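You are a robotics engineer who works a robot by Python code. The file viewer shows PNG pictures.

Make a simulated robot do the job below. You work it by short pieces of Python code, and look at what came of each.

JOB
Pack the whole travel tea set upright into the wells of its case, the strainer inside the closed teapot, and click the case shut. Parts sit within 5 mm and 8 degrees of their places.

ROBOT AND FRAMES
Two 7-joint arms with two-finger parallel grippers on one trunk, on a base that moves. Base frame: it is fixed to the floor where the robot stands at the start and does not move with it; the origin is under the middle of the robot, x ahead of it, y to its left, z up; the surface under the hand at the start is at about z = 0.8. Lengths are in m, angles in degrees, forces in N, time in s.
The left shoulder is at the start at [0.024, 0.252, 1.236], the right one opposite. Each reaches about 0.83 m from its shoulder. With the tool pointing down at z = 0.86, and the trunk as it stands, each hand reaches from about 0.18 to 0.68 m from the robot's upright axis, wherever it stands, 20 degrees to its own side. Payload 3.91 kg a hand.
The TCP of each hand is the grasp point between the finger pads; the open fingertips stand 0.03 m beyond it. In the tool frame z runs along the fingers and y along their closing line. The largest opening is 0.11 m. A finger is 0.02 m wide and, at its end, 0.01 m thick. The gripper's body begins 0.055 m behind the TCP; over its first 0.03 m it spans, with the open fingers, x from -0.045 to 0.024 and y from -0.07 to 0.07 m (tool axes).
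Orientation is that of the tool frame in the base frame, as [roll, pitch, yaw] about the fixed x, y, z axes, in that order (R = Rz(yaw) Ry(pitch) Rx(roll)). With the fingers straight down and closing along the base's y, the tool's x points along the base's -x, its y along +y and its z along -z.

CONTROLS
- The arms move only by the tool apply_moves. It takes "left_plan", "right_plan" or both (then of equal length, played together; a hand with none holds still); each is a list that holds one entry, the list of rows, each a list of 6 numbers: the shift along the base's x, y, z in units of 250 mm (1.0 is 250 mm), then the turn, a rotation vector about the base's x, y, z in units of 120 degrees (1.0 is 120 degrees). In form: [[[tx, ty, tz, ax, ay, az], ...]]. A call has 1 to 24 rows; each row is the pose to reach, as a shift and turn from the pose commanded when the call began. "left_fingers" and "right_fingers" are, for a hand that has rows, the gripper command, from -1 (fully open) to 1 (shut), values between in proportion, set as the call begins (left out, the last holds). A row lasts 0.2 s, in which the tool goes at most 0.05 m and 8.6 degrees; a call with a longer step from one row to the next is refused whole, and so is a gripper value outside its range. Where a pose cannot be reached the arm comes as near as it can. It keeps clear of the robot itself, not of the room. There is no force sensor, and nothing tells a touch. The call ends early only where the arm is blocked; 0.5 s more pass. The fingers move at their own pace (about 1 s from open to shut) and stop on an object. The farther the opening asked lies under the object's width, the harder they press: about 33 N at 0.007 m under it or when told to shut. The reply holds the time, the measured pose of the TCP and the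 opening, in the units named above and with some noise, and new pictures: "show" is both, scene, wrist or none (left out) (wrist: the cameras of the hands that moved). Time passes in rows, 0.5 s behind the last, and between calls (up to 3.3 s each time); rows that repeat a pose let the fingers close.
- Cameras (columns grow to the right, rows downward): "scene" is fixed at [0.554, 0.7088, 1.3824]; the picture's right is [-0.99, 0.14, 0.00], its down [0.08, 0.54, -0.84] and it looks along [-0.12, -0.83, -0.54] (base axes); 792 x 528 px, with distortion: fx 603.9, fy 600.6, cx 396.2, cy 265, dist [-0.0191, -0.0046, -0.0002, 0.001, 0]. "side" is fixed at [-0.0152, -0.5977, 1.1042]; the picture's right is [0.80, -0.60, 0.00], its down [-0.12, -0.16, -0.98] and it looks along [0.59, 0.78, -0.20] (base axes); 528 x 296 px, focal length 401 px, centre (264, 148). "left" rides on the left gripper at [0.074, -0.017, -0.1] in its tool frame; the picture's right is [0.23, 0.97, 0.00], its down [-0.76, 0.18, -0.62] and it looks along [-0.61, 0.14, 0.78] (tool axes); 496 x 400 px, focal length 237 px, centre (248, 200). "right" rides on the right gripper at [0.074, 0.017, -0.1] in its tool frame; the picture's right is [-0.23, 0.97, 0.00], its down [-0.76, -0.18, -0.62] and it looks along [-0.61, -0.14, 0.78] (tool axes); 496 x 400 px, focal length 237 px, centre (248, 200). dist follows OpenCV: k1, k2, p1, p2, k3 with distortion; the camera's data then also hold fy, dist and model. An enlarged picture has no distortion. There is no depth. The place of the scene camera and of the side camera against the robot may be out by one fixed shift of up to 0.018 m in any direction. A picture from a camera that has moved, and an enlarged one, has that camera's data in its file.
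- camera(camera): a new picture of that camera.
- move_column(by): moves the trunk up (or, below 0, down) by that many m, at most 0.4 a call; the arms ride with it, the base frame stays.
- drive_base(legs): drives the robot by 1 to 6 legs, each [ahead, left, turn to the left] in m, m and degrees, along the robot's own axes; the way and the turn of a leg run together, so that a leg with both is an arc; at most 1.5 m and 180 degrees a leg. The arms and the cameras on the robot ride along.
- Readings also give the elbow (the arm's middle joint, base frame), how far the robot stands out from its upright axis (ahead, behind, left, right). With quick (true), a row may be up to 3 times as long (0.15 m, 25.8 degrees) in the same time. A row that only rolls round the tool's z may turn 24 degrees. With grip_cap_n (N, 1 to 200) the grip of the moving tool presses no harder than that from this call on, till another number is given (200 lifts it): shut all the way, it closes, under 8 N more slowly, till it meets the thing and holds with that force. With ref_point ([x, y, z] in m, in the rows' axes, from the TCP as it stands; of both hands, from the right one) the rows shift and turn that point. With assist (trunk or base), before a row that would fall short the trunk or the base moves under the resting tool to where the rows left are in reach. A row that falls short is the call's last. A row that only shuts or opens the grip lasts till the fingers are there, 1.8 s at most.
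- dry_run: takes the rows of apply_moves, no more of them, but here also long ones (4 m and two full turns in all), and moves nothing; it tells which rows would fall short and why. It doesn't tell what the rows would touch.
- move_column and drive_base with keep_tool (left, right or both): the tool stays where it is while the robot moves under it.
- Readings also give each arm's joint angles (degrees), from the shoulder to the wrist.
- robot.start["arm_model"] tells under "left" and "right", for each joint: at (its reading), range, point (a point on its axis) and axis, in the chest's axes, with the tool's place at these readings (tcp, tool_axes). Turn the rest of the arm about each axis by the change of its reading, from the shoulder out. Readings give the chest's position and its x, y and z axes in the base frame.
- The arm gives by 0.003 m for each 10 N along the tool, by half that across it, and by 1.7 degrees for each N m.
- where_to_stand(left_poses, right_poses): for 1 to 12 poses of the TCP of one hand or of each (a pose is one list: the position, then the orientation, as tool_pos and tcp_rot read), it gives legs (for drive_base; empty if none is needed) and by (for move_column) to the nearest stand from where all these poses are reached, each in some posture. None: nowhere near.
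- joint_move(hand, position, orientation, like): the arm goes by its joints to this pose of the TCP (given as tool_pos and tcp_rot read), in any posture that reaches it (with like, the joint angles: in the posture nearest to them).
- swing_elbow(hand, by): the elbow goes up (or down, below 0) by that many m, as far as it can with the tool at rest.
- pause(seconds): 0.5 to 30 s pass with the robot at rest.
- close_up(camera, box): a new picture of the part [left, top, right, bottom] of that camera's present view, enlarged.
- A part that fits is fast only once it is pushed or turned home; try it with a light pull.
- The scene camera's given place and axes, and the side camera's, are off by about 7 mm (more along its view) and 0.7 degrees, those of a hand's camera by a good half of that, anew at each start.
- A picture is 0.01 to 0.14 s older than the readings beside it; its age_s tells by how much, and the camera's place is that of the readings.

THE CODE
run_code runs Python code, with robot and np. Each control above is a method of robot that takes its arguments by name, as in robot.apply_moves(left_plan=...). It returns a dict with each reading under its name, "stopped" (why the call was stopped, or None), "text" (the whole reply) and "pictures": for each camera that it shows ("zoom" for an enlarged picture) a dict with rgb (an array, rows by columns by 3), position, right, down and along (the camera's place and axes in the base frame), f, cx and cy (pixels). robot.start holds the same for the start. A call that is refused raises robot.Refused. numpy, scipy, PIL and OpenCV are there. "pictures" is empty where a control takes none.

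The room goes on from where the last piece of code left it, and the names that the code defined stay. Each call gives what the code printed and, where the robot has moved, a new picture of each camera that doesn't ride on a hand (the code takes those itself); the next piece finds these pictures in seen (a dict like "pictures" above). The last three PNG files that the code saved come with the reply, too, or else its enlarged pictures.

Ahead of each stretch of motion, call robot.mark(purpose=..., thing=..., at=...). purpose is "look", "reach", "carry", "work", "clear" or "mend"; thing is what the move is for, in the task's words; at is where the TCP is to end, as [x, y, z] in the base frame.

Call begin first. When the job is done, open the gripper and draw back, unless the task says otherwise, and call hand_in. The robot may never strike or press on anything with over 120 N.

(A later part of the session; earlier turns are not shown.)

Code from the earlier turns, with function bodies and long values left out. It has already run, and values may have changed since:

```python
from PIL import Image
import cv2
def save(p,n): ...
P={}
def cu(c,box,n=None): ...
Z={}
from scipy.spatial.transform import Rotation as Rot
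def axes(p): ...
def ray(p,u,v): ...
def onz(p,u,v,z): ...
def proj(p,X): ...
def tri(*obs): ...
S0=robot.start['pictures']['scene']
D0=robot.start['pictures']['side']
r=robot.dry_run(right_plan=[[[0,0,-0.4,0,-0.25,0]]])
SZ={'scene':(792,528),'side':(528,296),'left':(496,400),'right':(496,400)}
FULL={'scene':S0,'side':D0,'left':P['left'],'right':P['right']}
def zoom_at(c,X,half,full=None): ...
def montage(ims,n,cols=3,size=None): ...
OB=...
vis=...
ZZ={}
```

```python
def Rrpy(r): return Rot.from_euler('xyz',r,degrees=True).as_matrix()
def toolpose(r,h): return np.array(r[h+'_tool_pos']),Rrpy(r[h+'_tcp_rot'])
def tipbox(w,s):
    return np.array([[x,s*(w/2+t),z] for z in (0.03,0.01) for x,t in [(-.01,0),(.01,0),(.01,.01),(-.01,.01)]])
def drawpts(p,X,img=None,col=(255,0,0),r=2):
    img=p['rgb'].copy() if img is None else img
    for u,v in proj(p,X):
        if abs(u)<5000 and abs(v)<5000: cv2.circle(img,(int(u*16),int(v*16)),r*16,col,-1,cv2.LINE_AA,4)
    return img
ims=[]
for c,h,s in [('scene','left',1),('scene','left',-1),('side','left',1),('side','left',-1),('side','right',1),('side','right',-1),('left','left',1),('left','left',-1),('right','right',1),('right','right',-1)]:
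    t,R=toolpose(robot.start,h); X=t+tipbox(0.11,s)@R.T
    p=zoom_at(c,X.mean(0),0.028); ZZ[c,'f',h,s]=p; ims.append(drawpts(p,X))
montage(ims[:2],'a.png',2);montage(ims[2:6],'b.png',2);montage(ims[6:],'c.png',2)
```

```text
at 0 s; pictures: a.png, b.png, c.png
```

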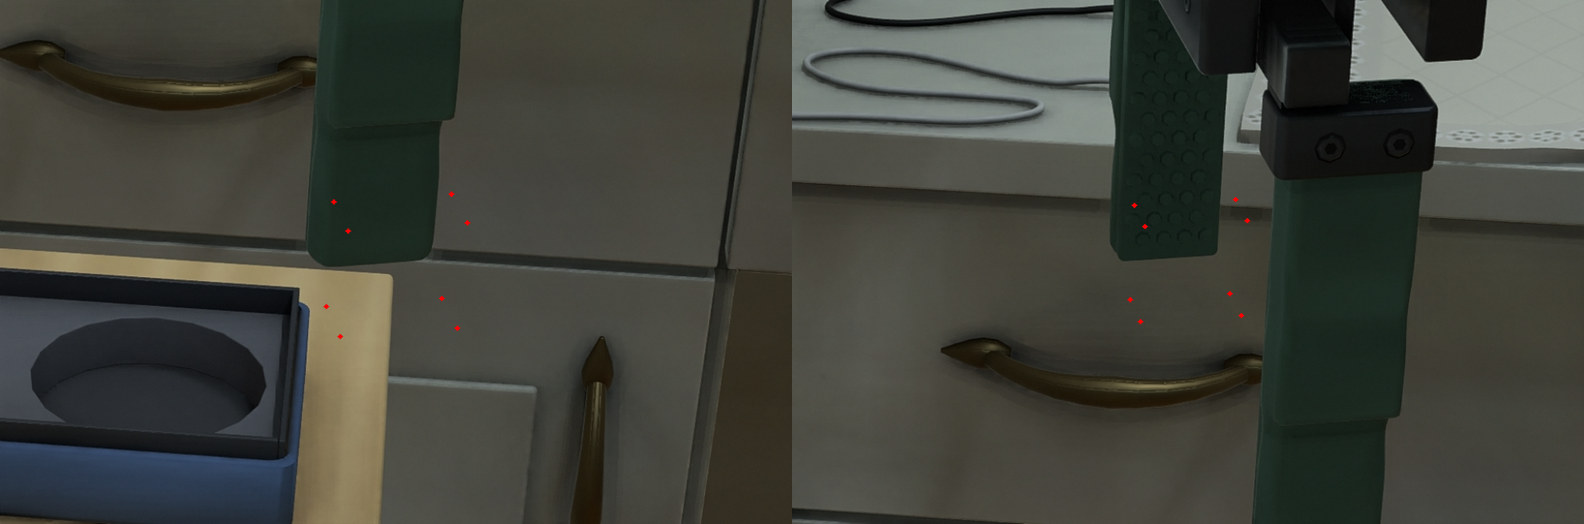

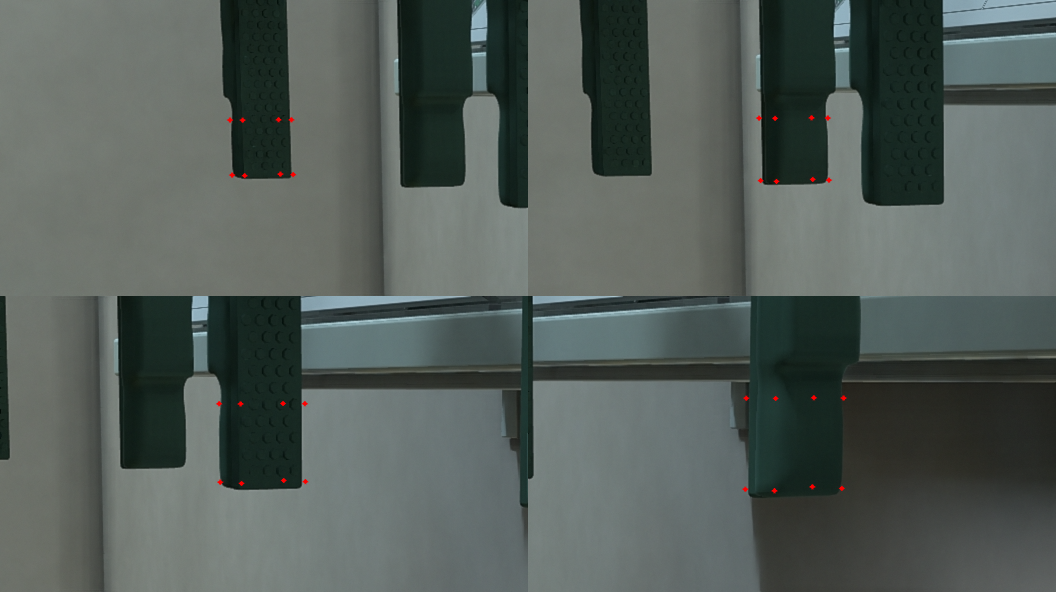

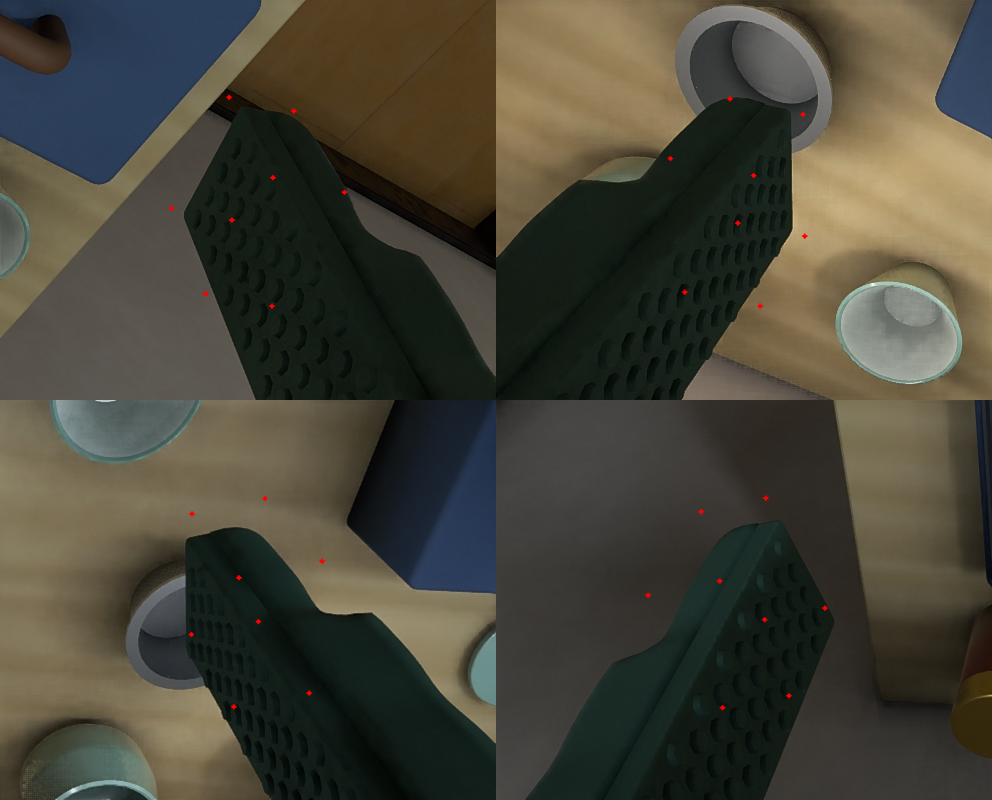

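```python
# ---- bundle adjustment ----
PAR={};PRI={};OBS=[]
def par(n,v,s=1.0):
    PAR[n]=np.array(v,float); PRI[n]=(np.array(v,float),np.ones(len(v))*np.array(s,float))
for c in ['left','right']: par('cam_'+c,[0]*6,[.003]*3+[np.radians(.35)]*3)
for c in ['scene','side']: par('cam_'+c,[0]*6,[.012]*3+[np.radians(.7)]*3)
par('fing',[.009,.056,.03],[.001,.001,.0005])
def cp(p,Q=None):
    Q=Q or PAR; d=Q['cam_'+p['cam']].copy()
    if 'view' in p and p['view'] in Q: d=d+Q[p['view']]
    if '_A' not in p: p['_A']=axes(p)
    A=p['_A']; q=dict(p); q['position']=p['position']+A.T@d[:3]
    B=Rot.from_rotvec(d[3:]).as_matrix().T@A; q['right'],q['down'],q['along']=B; q['_B']=B; return q
def pj(p,X,Q=None):
    q=cp(p,Q)
    if 'dist' in q: return proj(q,X)
    c=(np.atleast_2d(X)-q['position'])@q['_B'].T
    return np.c_[q['cx']+q['f']*c[:,0]/c[:,2],q['cy']+q['f']*c[:,1]/c[:,2]]
def bz(p,uv,z,Q=None):
    q=cp(p,Q); uv=np.atleast_2d(uv).astype(float)
    d=np.c_[(uv[:,0]-q['cx'])/q['f'],(uv[:,1]-q['cy'])/q['f'],np.ones(len(uv))]@q['_B']
    return q['position']+d*((z-q['position'][2])/d[:,2])[:,None]
def addpt(p,fn,uv,s=1.5,tag='pt'): OBS.append(dict(k='pt',p=p,fn=fn,uv=np.array(uv,float),s=s,tag=tag))
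def res1(o,Q):
    if o['k']=='pt': return ((pj(o['p'],o['fn'](Q),Q)-o['uv']).ravel())/o['s']
    if o['k']=='circ':
        c=o['fn'](Q); uv=o['uv']; n=len(uv)
        X=bz(o['p'],np.r_[uv,uv+[1,0],uv+[0,1]],c[2],Q); e=np.hypot(X[:,0]-c[0],X[:,1]-c[1])-c[3]
        g=np.hypot(e[n:2*n]-e[:n],e[2*n:]-e[:n]); return e[:n]/g/o['s']
    if o['k']=='line':
        a,b=pj(o['p'],o['fn'](Q),Q); t=(b-a)/np.linalg.norm(b-a); return ((o['uv']-a)@np.array([-t[1],t[0]]))/o['s']
class Track(dict):
    def __getitem__(s,k): s.used.add(k); return dict.__getitem__(s,k)
def solve(free=None,obs=None,it=8,verbose=True):
    obs=OBS if obs is None else obs
    deps=[]
    for o in obs:
        T=Track(PAR);T.used=set();res1(o,T);deps.append(T.used)
    names=[n for n in (free or PAR) if any(n in d for d in deps)]
    off=np.cumsum([0]+[len(PAR[n]) for n in names]);N=off[-1];ix=dict(zip(names,off))
    for _ in range(it):
        H=np.zeros((N,N));g=np.zeros(N)
        for n in names:
            v,s=PRI[n];i=np.arange(ix[n],ix[n]+len(v));H[i,i]+=1/s**2;g[i]+=(PAR[n]-v)/s**2
        for o,d in zip(obs,deps):
            r=res1(o,PAR);J=[];I=[]
            for n in d:
                if n not in ix: continue
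                for j in range(len(PAR[n])):
                    old=PAR[n][j];PAR[n][j]+=1e-6;J.append((res1(o,PAR)-r)/1e-6);PAR[n][j]=old;I.append(ix[n]+j)
            if not I: continue
            J=np.array(J).T;k=o.get('k0',2.0);w=1/np.sqrt(1+(r/k)**2) if o['k']=='pt' or _<1 else 1/(1+(r/k)**2)
            H[np.ix_(I,I)]+=J.T@(J*w[:,None]);g[I]+=J.T@(w*r)
        dx=-np.linalg.solve(H,g)
        for n in names: PAR[n]+=dx[ix[n]:ix[n]+len(PAR[n])]
        if np.abs(dx).max()<1e-5: break
    sd=np.sqrt(np.diag(np.linalg.inv(H)))
    if verbose:
        for n in names:
            if not n.startswith('v_'): print(n,(PAR[n]*1000).round(1),'+-',(sd[ix[n]:ix[n]+len(PAR[n])]*1000).round(1))
def fcorner(h,s,sx,r=robot.start):
    t,R=toolpose(r,h);w=r[h+'_width']
    return lambda Q:t+R@np.array([sx*Q['fing'][0],s*(Q['fing'][1]-0.055+w/2),Q['fing'][2]])
for c,h,s,sx,uv in [('left','left',1,1,(243,107)),('left','left',1,-1,(184,216)),('left','left',-1,1,(294,109)),('left','left',-1,-1,(297,229)),
  ('right','right',1,1,(187,139)),('right','right',1,-1,(187,253)),('right','right',-1,1,(285,120)),('right','right',-1,-1,(338,220)),
  ('side','left',1,1,(244,179)),('side','left',1,-1,(291,178)),('side','right',1,1,(240,194)),('side','right',1,-1,(301,192)),('side','left',-1,1,(235,183)),('side','right',-1,1,(221,199)),
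  ('scene','left',-1,-1,(329,261)),('scene','left',-1,1,(425,255))]:
    addpt(ZZ[c,'f',h,s],fcorner(h,s,sx),uv,2.0,'fing')
man={'scene':dict(cupA=(386,185.5),str=(377,197.5),plid=(377.5,224),cupC=(375.5,187.5)),
'side':dict(cupA=(252.5,127.5),cupB=(264,120),cupC=(260,131),str=(250,117),cad=(273,75),w1=(254,175),w2=(257,173),w3=(256,175)),
'left':dict(cupA=(257,127),cupB=(240,221.5),cupC=(267,229.5),str=(278,221),plid=(263.5,202)),
'right':dict(cupA=(282,221),cupC=(380,232),cad=(235,264),w1=(270.5,198),w2=(271,199.5),w3=(266,196.5),plid=(260,210))}
for o in OB: par('m_'+o,OB[o])
for c in man:
    for o,uv in man[c].items(): addpt(ZZ[c,o],(lambda Q,o=o:Q['m_'+o]),uv,2.0,'man')
for k,c,o,uv in [('case_s','scene','w1',(603,262)),('case_s','scene','w2',(361.5,245)),('case_s','scene','w3',(166,232)),('pot_d','side','pot',(266,91.5)),('pot_r','right','pot',(248,238))]:
    Z[k]['cam']=c; addpt(Z[k],(lambda Q,o=o:Q['m_'+o]),uv,2.0,'man')
solve(it=15)
print([ (o['p']['cam'],(res1(o,PAR)*o['s']).round(1).tolist()) for o in OBS])
```

```text
cam_left [ -0.2  -0.9   3.8  -0.1   1.  -10.9] +- [0.7 0.7 1.  4.  3.8 2. ]
cam_right [ 0.2 -1.8 -4.6  3.2 -4.8 -2.2] +- [0.4 0.7 1.  3.6 2.4 1.7]
cam_scene [ -0.3   4.   -6.  -11.6   5.5   1.2] +- [2.  2.3 5.4 3.2 2.8 3.6]
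cam_side [ 1.7 -2.9  5.4 -0.7 -2.8 -0.5] +- [1.3 1.5 3.6 2.2 2.1 3.4]
fing [ 9.6 55.6 30. ] +- [0.1 0.3 0.5]
m_cupA [388.5 -28.5 839.9] +- [1.  0.7 1.5]
m_cupB [610.9  62.7 839.5] +- [1.9 1.1 2. ]
m_cupC [601.9 246.5 839.6] +- [1.9 1.7 1.9]
m_str [506.9  -2.1 831.6] +- [1.3 0.9 1.7]
m_pot [595.1 -54.2 855.2] +- [2. 1. 2.]
m_plid [574.9 167.9 806.2] +- [1.7 1.4 2. ]
m_cad [ 563.  -258.3  869.1] +- [1.8 1.3 2. ]
m_w1 [ 360.2 -160.3  822.9] +- [1.1 0.8 1.8]
m_w2 [ 436.3 -181.7  823.1] +- [1.2 0.9 1.8]
m_w3 [ 498.4 -199.2  823.1] +- [1.4 1.1 1.9]
[('left', [-0.1, -0.3]), ('left', [0.0, -1.1]), ('left', [0.8, 0.4]), ('left', [-0.7, 0.8]), ('right', [0.5, 0.9]), ('right', [0.5, -2.3]), ('right', [-1.0, -0.2]), ('right', [0.2, 1.1]), ('side', [0.2, -0.2]), ('side', [0.2, -0.3]), ('side', [0.3, -1.0]), ('side', [1.2, -0.9]), ('side', [-1.0, 1.5]), ('side', [-0.7, 1.2]), ('scene', [-0.1, -0.1]), ('scene', [-0.1, 0.1]), ('scene', [0.4, -0.1]), ('scene', [0.3, 0.1]), ('scene', [-0.0, -0.1]), ('scene', [-0.1, -0.0]), ('side', [-0.1, 0.6]), ('side', [0.2, -0.1]), ('side', [-0.2, -0.1]), ('side', [-0.4, 0.4]), ('side', [0.3, -0.3]), ('side', [-0.8, -0.2]), ('side', [0.1, -0.6]), ('side', [0.6, -0.2]), ('left', [-0.0, -0.2]), ('left', [0.1, -0.1]), ('left', [0.0, -0.1]), ('left', [-0.4, 0.7]), ('left', [0.3, -0.0]), ('right', [0.4, 0.8]), ('right', [-0.1, 0.1]), ('right', [0.1, -0.3]), ('right', [-0.6, 1.2]), ('right', [-0.3, -0.7]), ('right', [0.5, -1.3]), ('right', [-0.2, 0.0]), ('scene', [0.8, 0.7]), ('scene', [-0.6, 0.2]), ('scene', [-0.6, -0.6]), ('side', [0.0, -0.0]), ('right', [0.0, -0.0])]
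at 0 s; pictures: none, as the robot has not moved
```

```python
from scipy.ndimage import map_coordinates, gaussian_filter
def circ(c,n=72,a0=0,a1=360):
    a=np.radians(np.linspace(a0,a1,n,endpoint=False)); return np.c_[c[0]+c[3]*np.cos(a),c[1]+c[3]*np.sin(a),np.full(n,c[2])]
def chan(p,mode):
    k='_c'+mode
    if k not in p:
        I=p['rgb'].astype(float)
        if mode=='teal': C=((I[...,1]+I[...,2]*0.5-1.5*I[...,0])/(I.sum(2)/3+20)*100)[...,None]
        elif mode=='log': C=np.log(I+8)*60
        elif mode=='lum': C=(np.log(I.mean(2)+8)*60)[...,None]
        elif mode=='blue': C=((I[...,2]-I[...,0])/(I.sum(2)/3+20)*100)[...,None]
        p[k]=np.stack([gaussian_filter(C[...,i],0.8) for i in range(C.shape[2])],-1)
    return p[k]
def snap(p,U,N,w,mode='log',sign=0,thr=1.0):
    C=chan(p,mode);H,W=C.shape[:2];t=np.arange(-w-1,w+1.01,0.25);out=[]
    for u,n in zip(U,N):
        if not(w+2<u[0]<W-w-3 and w+2<u[1]<H-w-3): continue
        tg=np.array([-n[1],n[0]]);pr=0
        for s in(-1.5,0,1.5):
            q=u+s*tg+t[:,None]*n
            pr=pr+np.stack([map_coordinates(C[...,i],[q[:,1],q[:,0]],order=1) for i in range(C.shape[2])],-1)/3
        g=(pr[4:]-pr[:-4]);tt=t[2:-2]
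        g=np.linalg.norm(g,axis=1) if sign==0 else sign*g.mean(1)
        i=g.argmax()
        if g[i]<thr or i<2 or i>len(g)-3: continue
        a=max(i-3,0);b=min(i+4,len(g));ww=np.clip(g[a:b]-0.6*g[i],0,None)
        out.append(u+n*(tt[a:b]@ww/ww.sum())+0.5)
    return np.array(out).reshape(-1,2)
def edgecirc(p,fn,w=4,mode='log',sign=0,arc=(0,360),n=48,tag='c',s=1.5,thr=1.0,add=True):
    c=fn(PAR);X=circ(c,n,*arc);U=pj(p,X)-0.5
    c2=list(c);T=pj(p,circ(c,n,arc[0]+.5,arc[1]+.5))-0.5-U;N=np.c_[T[:,1],-T[:,0]];N/=np.linalg.norm(N,axis=1)[:,None]
    N*=np.sign(((U-pj(p,np.array(c[:3])))*N).sum(1))[:,None]
    uv=snap(p,U,N,w,mode,sign,thr);o=dict(k='circ',p=p,fn=fn,uv=uv,s=s,tag=tag,k0=0.7)
    if add and len(uv)>4: OBS.append(o)
    return o
def edgeline(p,fn,w=4,mode='log',sign=0,rng=(.1,.9),n=16,tag='l',s=1.5,thr=1.0,add=True):
    A,B=fn(PAR);X=A+np.linspace(*rng,n)[:,None]*(B-A);U=pj(p,X)-0.5;t=U[-1]-U[0];t/=np.linalg.norm(t)
    uv=snap(p,U,np.tile([-t[1],t[0]],(n,1)),w,mode,sign,thr);o=dict(k='line',p=p,fn=fn,uv=uv,s=s,tag=tag,k0=0.7)
    if add and len(uv)>2: OBS.append(o)
    return o
def poly(img,U,col=(255,0,0),closed=True):
    if np.abs(U).max()<1e4: cv2.polylines(img,[((U-0.5)*16).astype(np.int32)],closed,col,1,cv2.LINE_AA,4)
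def show(p,extra=(),obs=True,lines=()):
    img=p['rgb'].copy()
    for c in extra: poly(img,pj(p,circ(c)),(255,0,255))
    for L in lines: poly(img,pj(p,np.array(L)),(255,0,255),False)
    if obs:
      for o in OBS:
        if o['p'] is p and o['k']!='pt':
            r=np.abs(res1(o,PAR)*o['s'])
            for (u,v),e in zip(o['uv'],r): cv2.circle(img,(int((u-.5)*16),int((v-.5)*16)),24,(255,255,0) if e<1.2 else (255,0,0),-1,cv2.LINE_AA,4)
    return img
def rad(p,o,uv): X=bz(p,uv,PAR['m_'+o][2]); return (np.hypot(*(X[:,:2]-PAR['m_'+o][:2]).T)*1000).round(1)
print('cup',rad(ZZ['scene','cupA'],'cupA',[(274,185),(498,185),(282,185),(490,185)]))
print('str',rad(ZZ['scene','str'],'str',[(257,200),(497,197),(279,200),(475,197)]))
print('plid',rad(ZZ['scene','plid'],'plid',[(242,232),(513,215)]))
print('pot',rad(Z['pot_d'],'pot',[(182,91),(350,94),(191,91),(343,94)]))
print('w',rad(Z['case_s'],'w1',[(496,258),(711,266)]),rad(Z['case_s'],'w2',[(286,244),(437,245)]),rad(Z['case_s'],'w3',[(102,233),(230,229)]))
print('cad',rad(ZZ['side','cad'],'cad',[(213,72),(333,80)]))
```

```text
cup [29.4 29.2 27.3 27.1]
str [30.4 30.2 24.8 24.7]
plid [29.1 29.2]
pot [31.6 31.1 28.2 28.5]
w [34.8 34.5] [24.4 24.7] [20.7 21.1]
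cad [21.  20.1]
at 0 s; pictures: none, as the robot has not moved
```

```python
m=lambda o:PAR['m_'+o]
par('tz',[0.8],0.01)
for o in OB: par(o,m(o)[:2],0.02)
par('cupd',[0.8397,.0293,.0272],.01)   # rim z, outer r, inner r
par('strd',[0.8316,.0303,.0248],.01)
par('potd',[0.8552,.0313,.0284],.01)
par('plidd',[0.8062,.0291],.01)
par('cadd',[0.8691,.0205],.01)
par('wd',[0.823,.0347,.0245,.0209],.01)
def C(o,d,iz,ir): return lambda Q:[Q[o][0],Q[o][1],Q[d][iz],Q[d][ir]]
for c in vis:
    for o in vis[c]:
        p=ZZ[c,o]
        if o.startswith('cup'):
            if (c,o)==('scene','cupB'): arc=(100,280)
            else: arc=(0,360)
            edgecirc(p,C(o,'cupd',0,1),3,'log',arc=arc,tag=o,thr=3); edgecirc(p,C(o,'cupd',0,2),3,'log',arc=arc,tag=o,thr=3)
        if o=='str' and c!='right':
            edgecirc(p,C(o,'strd',0,1),3,'log',tag=o,thr=3); edgecirc(p,C(o,'strd',0,2),3,'log',tag=o,thr=3)
        if o=='pot':
            arc=(100,260) if c=='scene' else (0,360)
            edgecirc(p,C(o,'potd',0,1),3,'lum',-1,arc=arc,tag=o,thr=3); edgecirc(p,C(o,'potd',0,2),3,'lum',1,arc=arc,tag=o,thr=3)
        if o=='plid': edgecirc(p,C(o,'plidd',0,1),4,'teal',-1,tag=o,thr=3,s=3)
        if o[0]=='w': edgecirc(p,C(o,'wd',0,int(o[1])),4,'lum',1,tag=o,thr=1)
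OBS[:]=[o for o in OBS if o['tag']!='man']
edgecirc(ZZ['right','cad'],C('cad','cadd',0,1),4,'log',arc=(-100,70),tag='cad',thr=2)
edgecirc(ZZ['side','cad'],C('cad','cadd',0,1),4,'log',arc=(-30,130),tag='cad',thr=2)
solve(it=12)
montage([show(ZZ['scene',o]) for o in ['cupA','str','plid','w2']],'a.png',2)
montage([show(ZZ['side',o]) for o in ['cupA','cupB','pot','str','plid','cad','w1','w2','w3']],'b.png',3)
montage([show(ZZ['left',o]) for o in vis['left']]+[show(ZZ['right',o]) for o in ['cupA','pot','cad','w1','w2','w3','plid']],'c.png',4)
```

```text
cam_left [ -0.1  -0.8   3.6  -0.2   0.3 -10.7] +- [0.3 0.4 0.5 1.2 1.5 0.9]
cam_right [ 0.2 -1.5 -4.8  4.9 -4.9 -0.9] +- [0.2 0.4 0.6 1.  0.9 0.9]
cam_scene [  0.8   3.8  -8.5 -12.1   3.5   3.2] +- [0.9 0.8 1.8 0.8 1.  0.8]
cam_side [ 1.4 -1.6  4.1  0.9 -1.9 -2.5] +- [0.8 0.6 1.2 0.4 1.1 0.7]
fing [ 9.6 55.7 30. ] +- [0.1 0.2 0.5]
cupA [389.3 -28.6] +- [0.3 0.2]
cupB [612.1  62.7] +- [0.6 0.4]
cupC [603.1 246.6] +- [0.7 0.6]
str [508.1  -2.1] +- [0.4 0.3]
pot [595.4 -54.7] +- [0.6 0.3]
plid [576.1 167.9] +- [0.6 0.5]
cad [ 562.9 -259. ] +- [0.6 0.5]
w1 [ 361.3 -160.3] +- [0.3 0.3]
w2 [ 437.  -181.9] +- [0.4 0.3]
w3 [ 499.3 -199.8] +- [0.5 0.4]
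cupd [839.7  29.3  27.1] +- [0.7 0.1 0.1]
strd [831.9  30.3  24.8] +- [0.7 0.1 0.1]
potd [855.8  30.9  27.8] +- [0.7 0.1 0.1]
plidd [806.4  29.4] +- [0.7 0.1]
cadd [869.   19.6] +- [0.7 0.2]
wd [822.7  34.6  24.5  21. ] +- [0.7 0.1 0.1 0.1]
at 0 s; pictures: a.png, b.png, c.png
```

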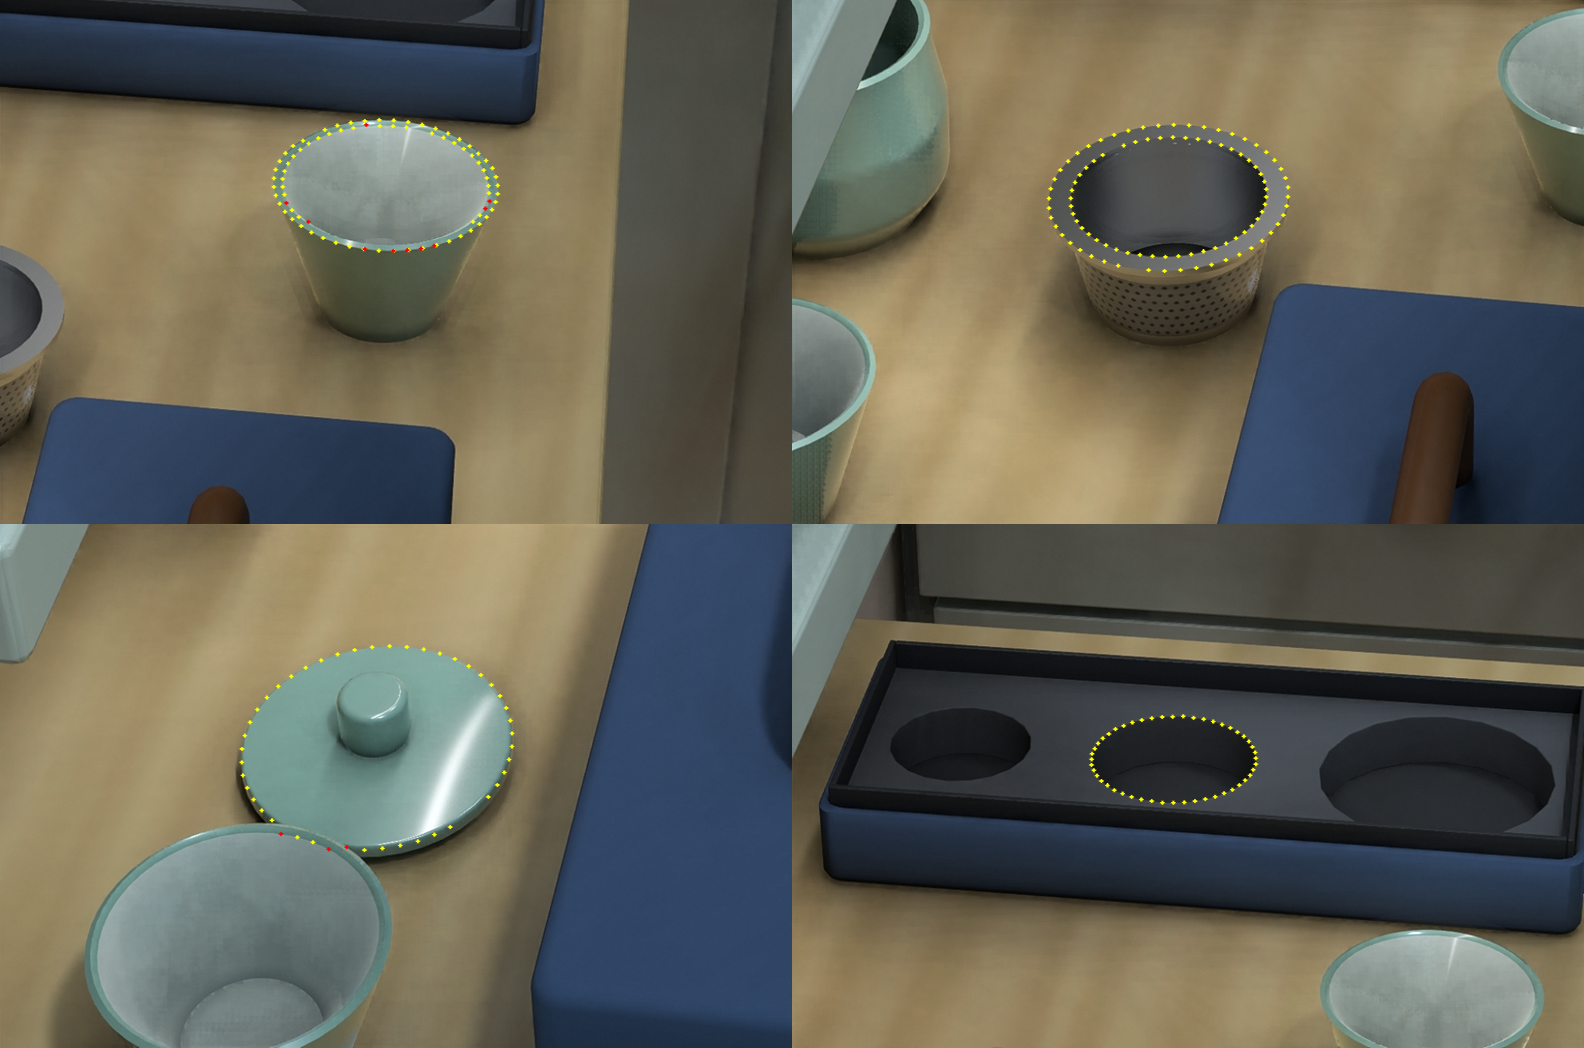

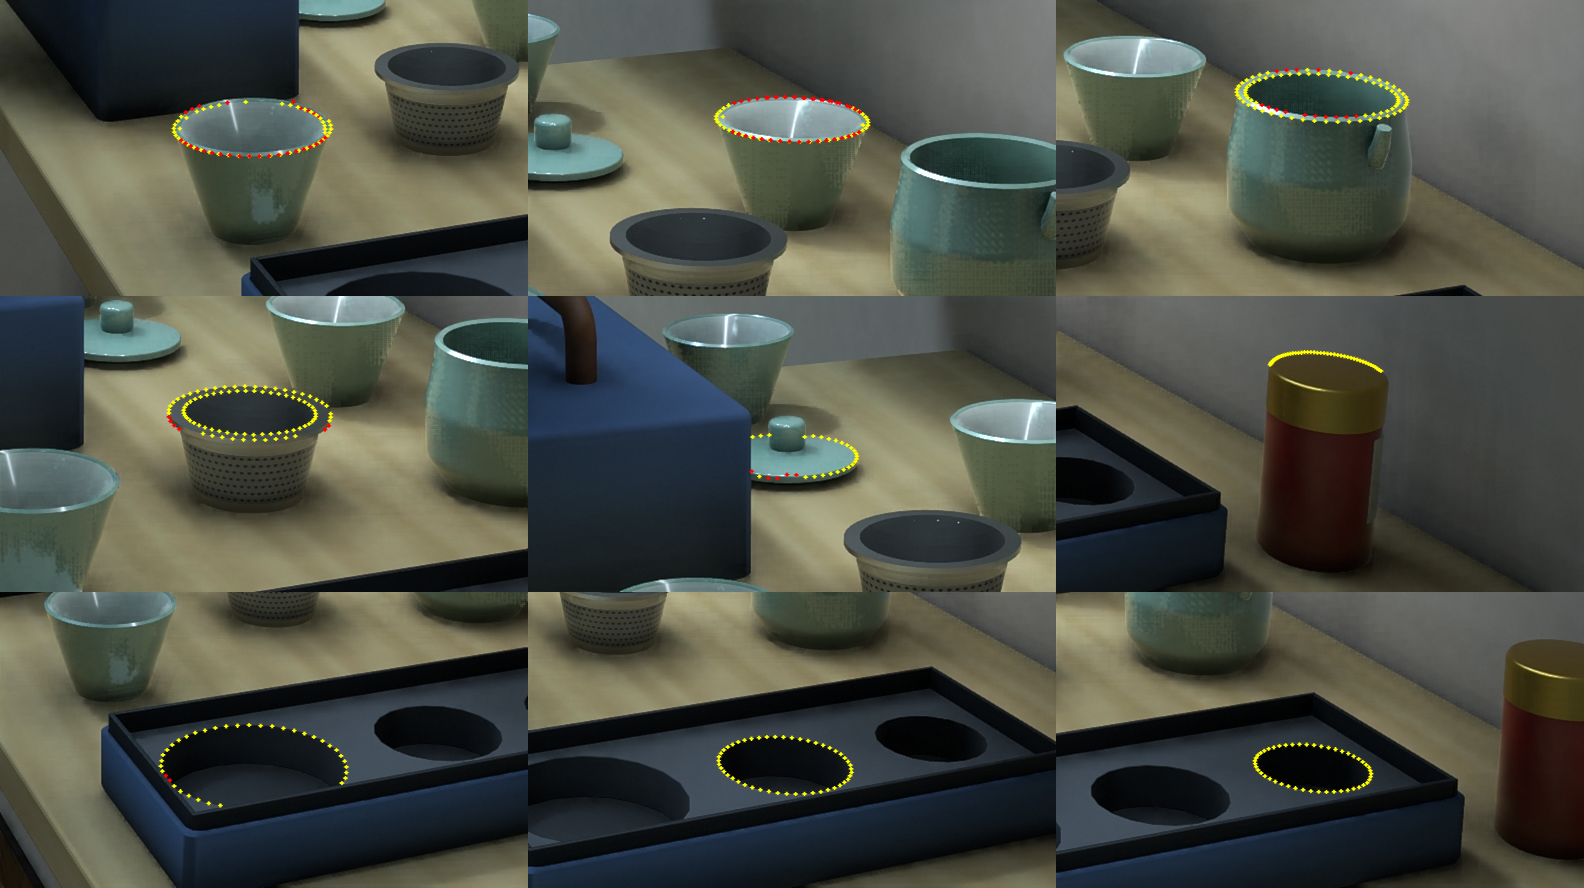

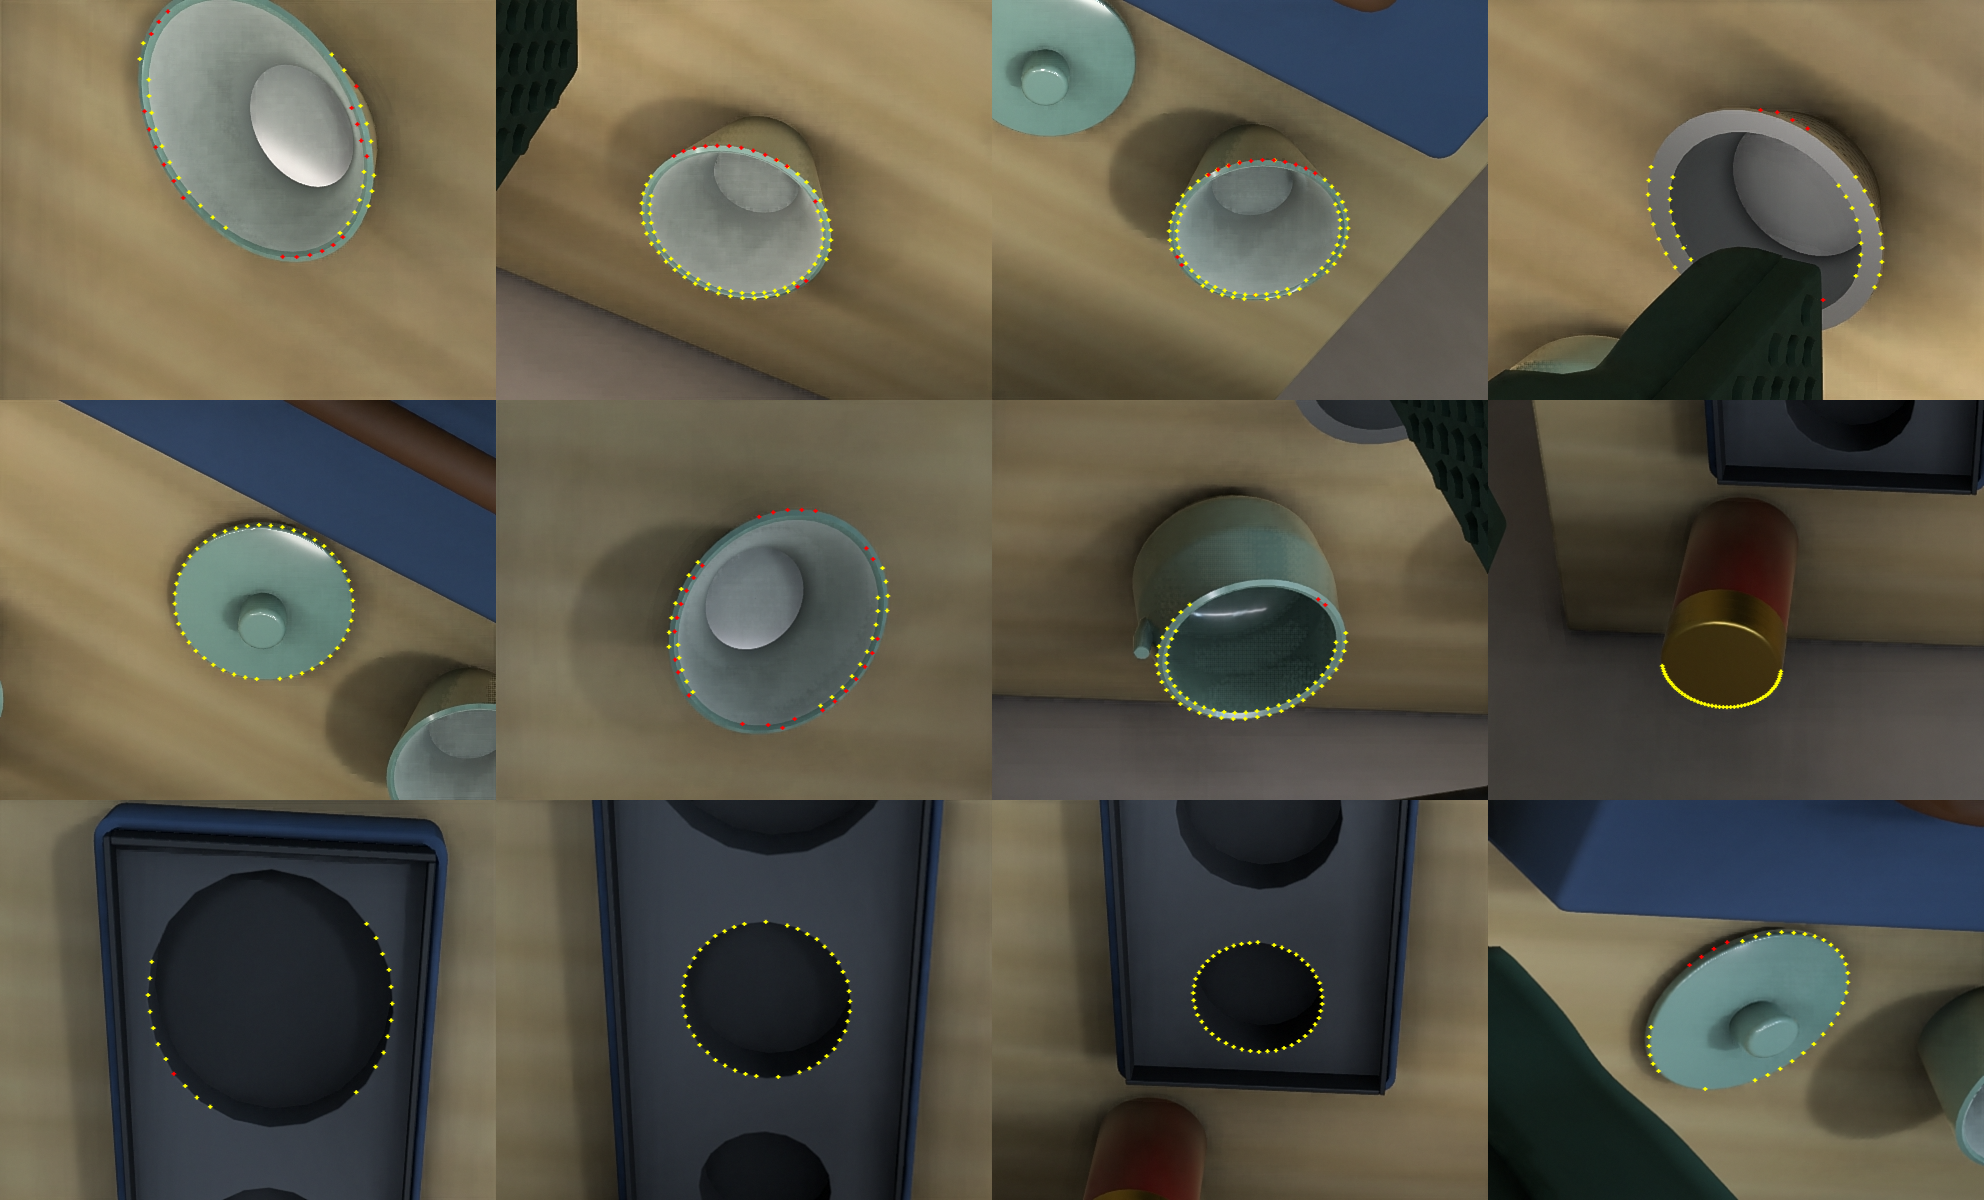

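```python
for c in ['left','right']:
    L=[p for k,p in ZZ.items() if k[0]==c]
    A0=axes(L[0])
    for p in L: print(c,p['position'],(Rot.from_matrix(axes(p)@A0.T).as_rotvec()*1000).round(1),p['f'],p['cx'],p['cy'])
```

```text
left [0.332  0.1333 1.211 ] [0. 0. 0.] 1129.1 895.6 952.4
left [0.332  0.1333 1.211 ] [0. 0. 0.] 1415.6 659.9 322.4
left [0.332  0.1333 1.211 ] [0. 0. 0.] 1416.9 119.5 241.8
left [0.332  0.1333 1.211 ] [0. 0. 0.] 1415.6 913.7 698.5
left [0.332  0.1333 1.211 ] [0. 0. 0.] 1416.9 328.7 385.3
left [0.332  0.1333 1.211 ] [0. 0. 0.] 1065.7 -147.5 247.2
left [0.332  0.1333 1.211 ] [0. 0. 0.] 948.4 684.0 400.0
right [ 0.2677 -0.112   1.2097] [0. 0. 0.] 1299.2 -124.6 772.6
right [ 0.2677 -0.112   1.2097] [0. 0. 0.] 1415.6 -984.6 346.3
right [ 0.2677 -0.112   1.2097] [0. 0. 0.] 1415.6 -238.6 459.7
right [ 0.2677 -0.112   1.2097] [0. 0. 0.] 1415.6 -140.1 185.1
right [ 0.2677 -0.112   1.2097] [0. 0. 0.] 1434.2 -804.5 405.7
right [ 0.2677 -0.112   1.2097] [0. 0. 0.] 1416.9 454.2 140.2
right [ 0.2677 -0.112   1.2097] [0. 0. 0.] 1306.7 352.7 762.1
right [ 0.2677 -0.112   1.2097] [0. 0. 0.] 1434.2 362.9 532.7
right [ 0.2677 -0.112   1.2097] [0. 0. 0.] 1415.6 358.4 340.3
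right [ 0.2677 -0.112   1.2097] [0. 0. 0.] 948.4 -168.0 384.0
right [ 0.2677 -0.112   1.2097] [0. 0. 0.] 1065.7 666.0 233.7
at 0 s; pictures: none, as the robot has not moved
```

```python
cf=lambda o,d,iz,ir:C(o,d,iz,ir)(PAR)
montage([show(ZZ['right','w1'],[cf('w1','wd',0,1)],False),show(ZZ['right','cupA'],[cf('cupA','cupd',0,1)],False),show(ZZ['right','pot'],[cf('pot','potd',0,1)],False),
show(ZZ['left','cupA'],[cf('cupA','cupd',0,1)],False),show(ZZ['left','str'],[cf('str','strd',0,1)],False),show(ZZ['right','cupC'],[cf('cupC','cupd',0,1)],False)],'a.png',3)
```

```text
at 0 s; pictures: a.png
```

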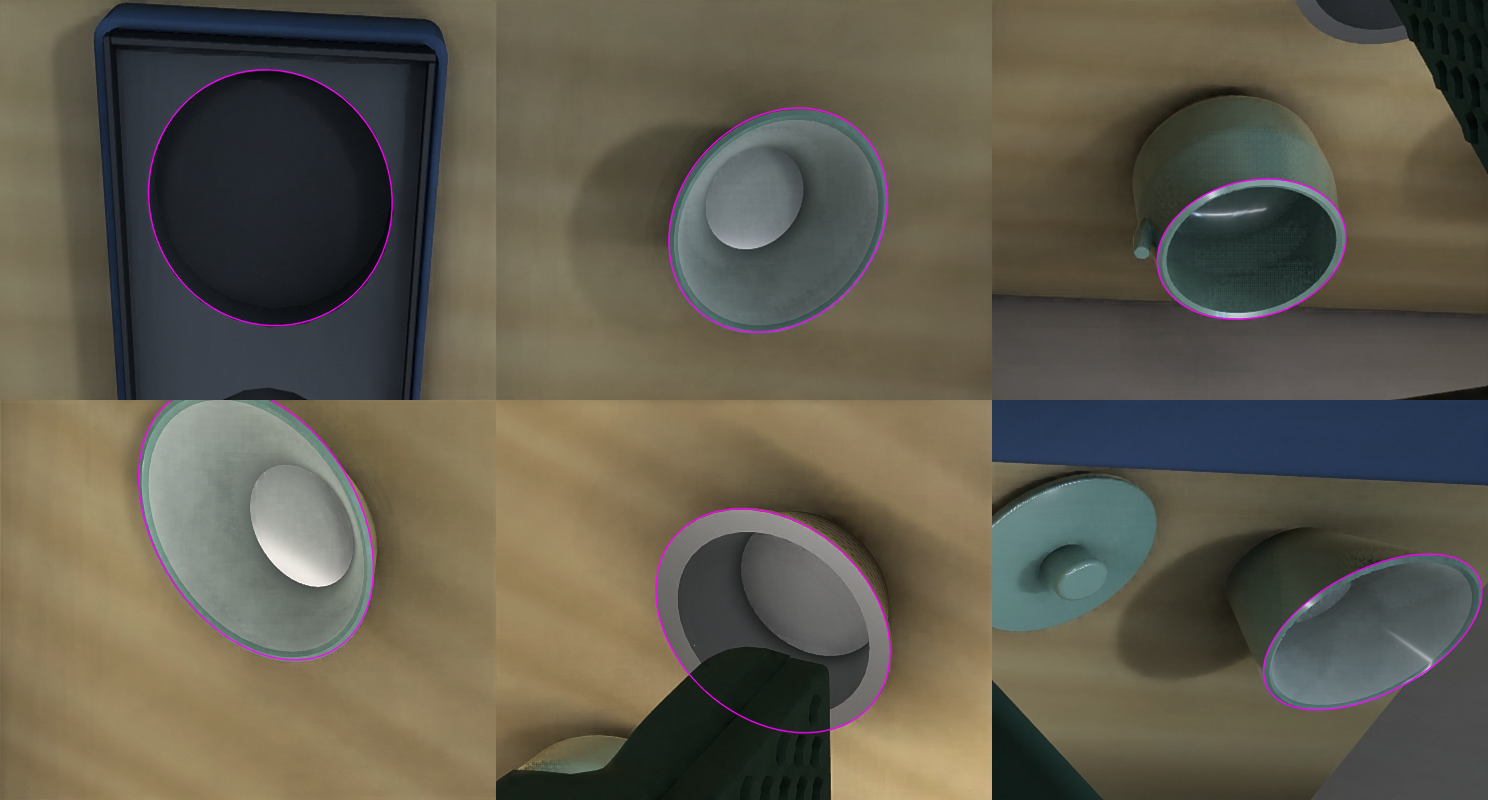

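```python
def rims(p,o,c,on=None,w=2.5):
    on=on or o
    if o.startswith('cup'):
        arc=(100,280) if (c,o)==('scene','cupB') else (0,360)
        if c!='side': edgecirc(p,C(on,'cupd',0,1),w,'teal',-1,arc=arc,tag=on,thr=3,s=2)
        edgecirc(p,C(on,'cupd',0,2),w,'teal',1,arc=arc,tag=on,thr=3,s=2)
    if o=='str':
        edgecirc(p,C(on,'strd',0,1),w,'log',tag=on,thr=3); edgecirc(p,C(on,'strd',0,2),w,'log',tag=on,thr=3)
    if o=='pot':
        arc=(100,260) if c=='scene' else (0,360)
        edgecirc(p,C(on,'potd',0,1),w,'lum',-1,arc=arc,tag=on,thr=3); edgecirc(p,C(on,'potd',0,2),w,'lum',1,arc=arc,tag=on,thr=3)
    if o=='plid': edgecirc(p,C(on,'plidd',0,1),w,'teal',-1,tag=on,thr=3,s=3)
    if o[0]=='w': edgecirc(p,C(on,'wd',0,int(o[1])),w,'lum',1,tag=on,thr=1)
OBS[:]=[o for o in OBS if o['tag'] in('fing','cad')]
for c in vis:
    for o in vis[c]:
        if (c,o)!=('right','str'): rims(ZZ[c,o],o,c)
solve(it=8)
def zr(p,o,uv,r=None,z=None):
    # point on a surface of revolution about o's axis: nearest approach of the ray to the axis (silhouette), or z for a given r
    q=cp(p);out=[]
    for u,v in uv:
        O,d=ray(q,u,v);a=PAR[o][:2]-O[:2];dd=d[:2];t=a@dd/(dd@dd);rr=np.linalg.norm(a-t*dd)
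        if r is not None: t=t+np.sign(r)*np.sqrt(max(r*r-rr*rr,0))/np.linalg.norm(dd);rr=abs(r)
        out.append((round((O[2]+t*d[2])*1000,1),round(rr*1000,1)))
    return [(float(a),float(b)) for a,b in out]
ZZ['scene','case']=zoom_at('scene',[0.425,-0.178,0.82],0.085)
ZZ['scene','lid']=zoom_at('scene',[0.475,0.17,0.84],0.115)
ZZ['left','lid']=zoom_at('left',[0.47,0.17,0.86],0.125)
ZZ['right','case']=zoom_at('right',[0.415,-0.178,0.82],0.125)
ZZ['side','case']=zoom_at('side',[0.42,-0.178,0.82],0.08)
ZZ['side','lid']=zoom_at('side',[0.46,0.14,0.85],0.075)
ZZ['right','lid']=zoom_at('right',[0.455,0.13,0.85],0.10)
montage([ZZ['scene','case']['rgb'],ZZ['scene','lid']['rgb']],'a.png',2)
montage([ZZ['left','lid']['rgb'],ZZ['right','lid']['rgb'],ZZ['right','case']['rgb']],'b.png',3)
montage([ZZ['side','case']['rgb'],ZZ['side','lid']['rgb']],'c.png',2)
```

```text
cam_left [ -0.1  -0.8   3.4   0.    0.5 -10.8] +- [0.3 0.4 0.5 1.1 1.4 0.9]
cam_right [ 0.2 -1.6 -5.2  4.4 -4.7 -1.8] +- [0.2 0.4 0.6 1.1 0.9 0.9]
cam_scene [  1.    3.7  -8.3 -12.1   3.1   2.8] +- [0.9 0.8 1.6 0.8 1.  0.8]
cam_side [ 1.7 -1.4  4.1  1.3 -2.2 -3. ] +- [0.8 0.7 1.2 0.5 1.1 0.8]
fing [ 9.6 55.7 30. ] +- [0.1 0.2 0.5]
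cupA [389.5 -28.6] +- [0.3 0.2]
cupB [612.1  62.9] +- [0.6 0.4]
cupC [603.  246.6] +- [0.6 0.6]
str [508.1  -2.1] +- [0.4 0.3]
pot [595.5 -54.6] +- [0.5 0.3]
plid [576. 168.] +- [0.6 0.5]
cad [ 563.2 -259. ] +- [0.6 0.5]
w1 [ 361.5 -160.4] +- [0.3 0.3]
w2 [ 437.2 -182. ] +- [0.4 0.3]
w3 [ 499.5 -199.7] +- [0.5 0.4]
cupd [839.9  29.4  27. ] +- [0.6 0.1 0.1]
strd [832.   30.3  24.8] +- [0.7 0.1 0.1]
potd [855.9  30.9  27.8] +- [0.6 0.1 0.1]
plidd [806.6  29.4] +- [0.7 0.1]
cadd [869.1  19.6] +- [0.7 0.2]
wd [822.7  34.6  24.5  21. ] +- [0.7 0.1 0.1 0.1]
at 0 s; pictures: a.png, b.png, c.png
```

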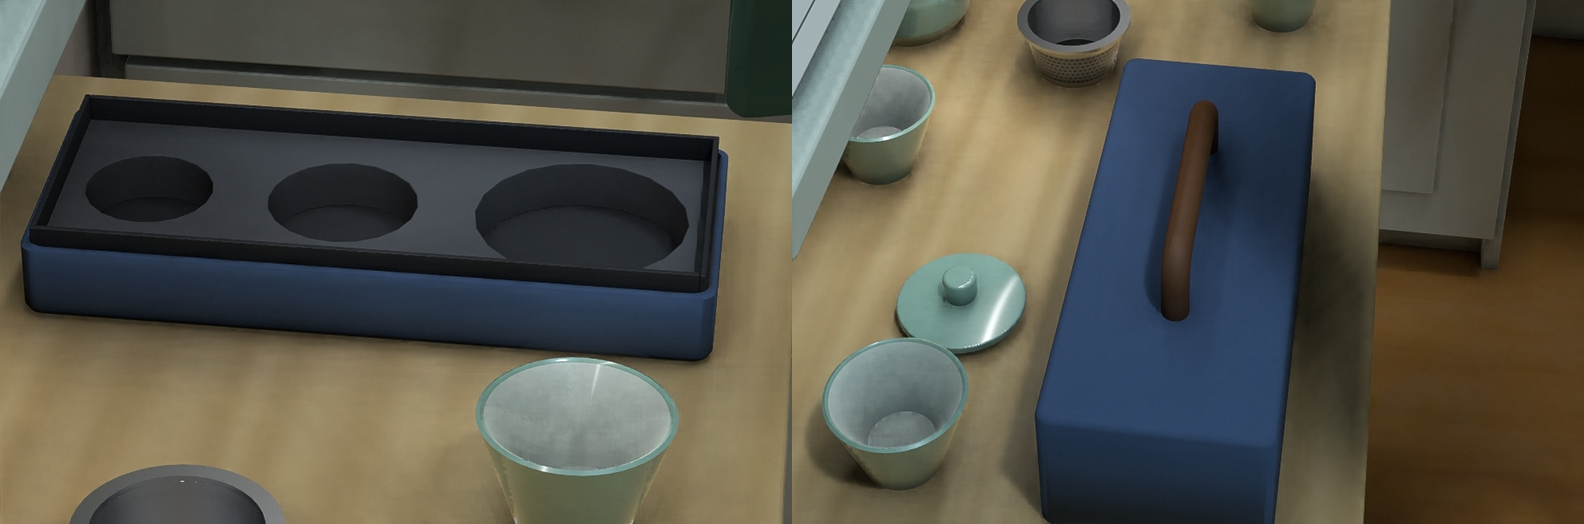

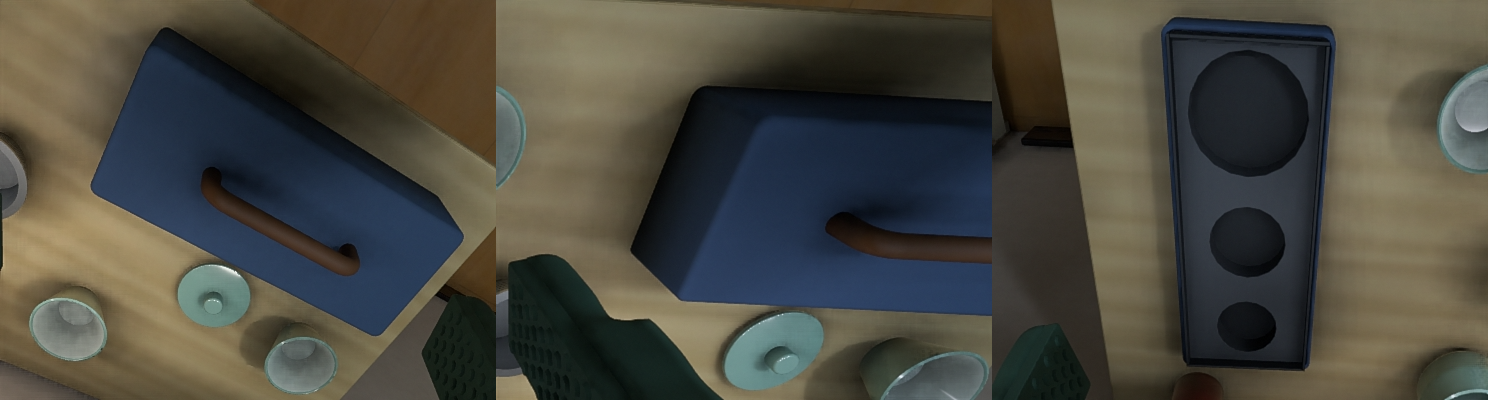

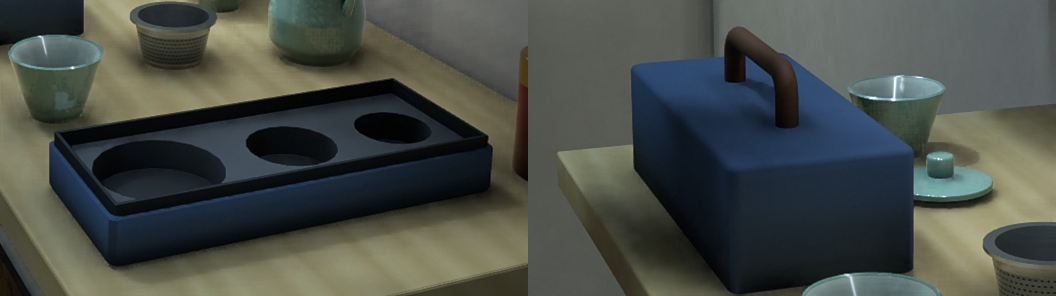

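```python
def loc(fr,x,y,z): c,s=np.cos(fr[2]),np.sin(fr[2]); return np.array([fr[0]+c*x-s*y,fr[1]+s*x+c*y,z])
par('case',[0.425,-0.178,np.radians(-15.9)],[.02,.02,.1]); par('lip',[.107,.041,.831],.01)
def lipc(sx,sy): return lambda Q:loc(Q['case'],sx*Q['lip'][0],sy*Q['lip'][1],Q['lip'][2])
for c,L in {'scene':[(1,-1,(86,95)),(-1,-1,(719,137)),(1,1,(30,229)),(-1,1,(707,276))],'side':[(-1,-1,(115,207)),(-1,1,(54,133)),(1,1,(390,78)),(1,-1,(489,136))]}.items():
    for sx,sy,uv in L: addpt(ZZ[c,'case'],lipc(sx,sy),uv,2,'lipman')
par('lid',[0.48,0.17,np.radians(75)],[.03,.03,.1]); par('lidd',[.112,.046,.865],.02); par('hand',[.045,.006,.888],.02)
def lidc(sx,sy,top=True,fr='lid',dz=0): return lambda Q:loc(Q[fr],sx*Q['lidd'][0],sy*Q['lidd'][1],(Q['lidd'][2] if top else Q['tz'][0])+dz)
for c,L in {'scene':[(-1,-1,1,(335,57)),(-1,1,1,(524,73)),(1,-1,1,(243,418)),(1,1,1,(489,441))],
 'left':[(-1,-1,1,(89,188)),(1,-1,1,(376,338)),(1,1,1,(466,236)),(-1,1,0,(164,26))],
 'side':[(1,1,1,(103,65)),(-1,-1,1,(385,150)),(1,1,0,(106,171)),(-1,1,0,(203,295)),(-1,-1,0,(385,274))],
 'right':[(-1,-1,0,(134,250)),(-1,1,0,(203,85)),(-1,-1,1,(184,301))]}.items():
    for sx,sy,t,uv in L: addpt(ZZ[c,'lid'],lidc(sx,sy,t),uv,4,'lidman')
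solve(['case','lip','lid','lidd','tz'])
print(np.degrees(PAR['case'][2]),np.degrees(PAR['lid'][2]))
def T2(*ob): return tri(*[(cp(p),u,v) for p,u,v in ob])
print('handle foot near side cam',T2((ZZ['side','lid'],259,124),(ZZ['left','lid'],211,175)))
print('handle foot far',T2((ZZ['side','lid'],207,79),(ZZ['scene','lid'],383,311)))
print('bar',T2((ZZ['side','lid'],233,48),(ZZ['scene','lid'],398,172)))
p=Z['pot_d']
print('pot sil L',zr(p,'pot',[(181,97),(176,130),(173,160),(173,185),(176,205),(190,232)]))
print('pot sil R',zr(p,'pot',[(350,100),(353,130),(355,160),(354,185),(350,210),(335,235)]))
print('spout',T2((Z['pot_d'],326,123),(Z['pot_r'],125,243)))
print('cup sil',zr(ZZ['side','cupA'],'cupA',[(176,135),(190,175),(207,222),(329,135),(315,180),(300,222)]))
print('str sil',zr(ZZ['side','str'],'str',[(181,137),(186,165),(194,198),(319,137),(313,165),(305,198)]))
print('cad sil',zr(ZZ['side','cad'],'cad',[(212,75),(211,110),(210,130),(202,240),(333,85),(331,125),(316,250)]))
print('knob sil',zr(ZZ['side','plid'],'plid',[(242,126),(242,148),(277,126),(277,148)]),zr(ZZ['side','plid'],'plid',[(259,120)],r=.006),zr(ZZ['side','plid'],'plid',[(259,156)],r=-.009))
```

```text
case [ 424.5 -178.5 -273.6] +- [0.3 0.5 3.8]
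lip [107.9  43.4 831.5] +- [0.3 0.5 0.4]
lid [ 473.2  192.2 1292.2] +- [0.6 0.7 4.8]
lidd [109.6  46.  862.4] +- [0.7 0.5 0.9]
tz [799.6] +- [1.2]
-15.677854545302381 74.03635120170651
handle foot near side cam (array([0.4595, 0.1437, 0.864 ]), [np.float64(0.2), np.float64(0.2)])
handle foot far (array([0.488 , 0.2411, 0.8637]), [np.float64(0.0), np.float64(0.0)])
bar (array([0.4744, 0.1912, 0.8925]), [np.float64(0.0), np.float64(0.0)])
pot sil L [(851.9, 31.3), (838.7, 32.8), (826.7, 33.5), (816.6, 33.2), (808.6, 31.8), (797.9, 26.1)]
pot sil R [(854.8, 31.3), (843.2, 32.9), (831.5, 34.2), (821.6, 34.3), (811.6, 33.3), (801.0, 28.3)]
spout (array([ 0.5896, -0.0898,  0.8538]), [np.float64(0.2), np.float64(0.2)])
cup sil [(837.4, 28.7), (821.4, 23.6), (802.4, 17.4), (836.9, 28.4), (819.0, 23.3), (802.0, 17.7)]
str sil [(823.3, 25.7), (812.2, 23.7), (799.1, 20.5), (824.8, 26.0), (813.7, 24.0), (800.4, 21.3)]
cad sil [(866.6, 20.4), (853.1, 19.8), (845.3, 19.6), (801.7, 19.3), (868.9, 20.2), (853.8, 20.8), (805.3, 19.7)]
knob sil [(821.1, 7.1), (811.6, 7.1), (821.2, 7.4), (811.7, 7.5)] [(822.0, 6.0)] [(810.9, 9.0)]
at 0 s; pictures: none, as the robot has not moved
```

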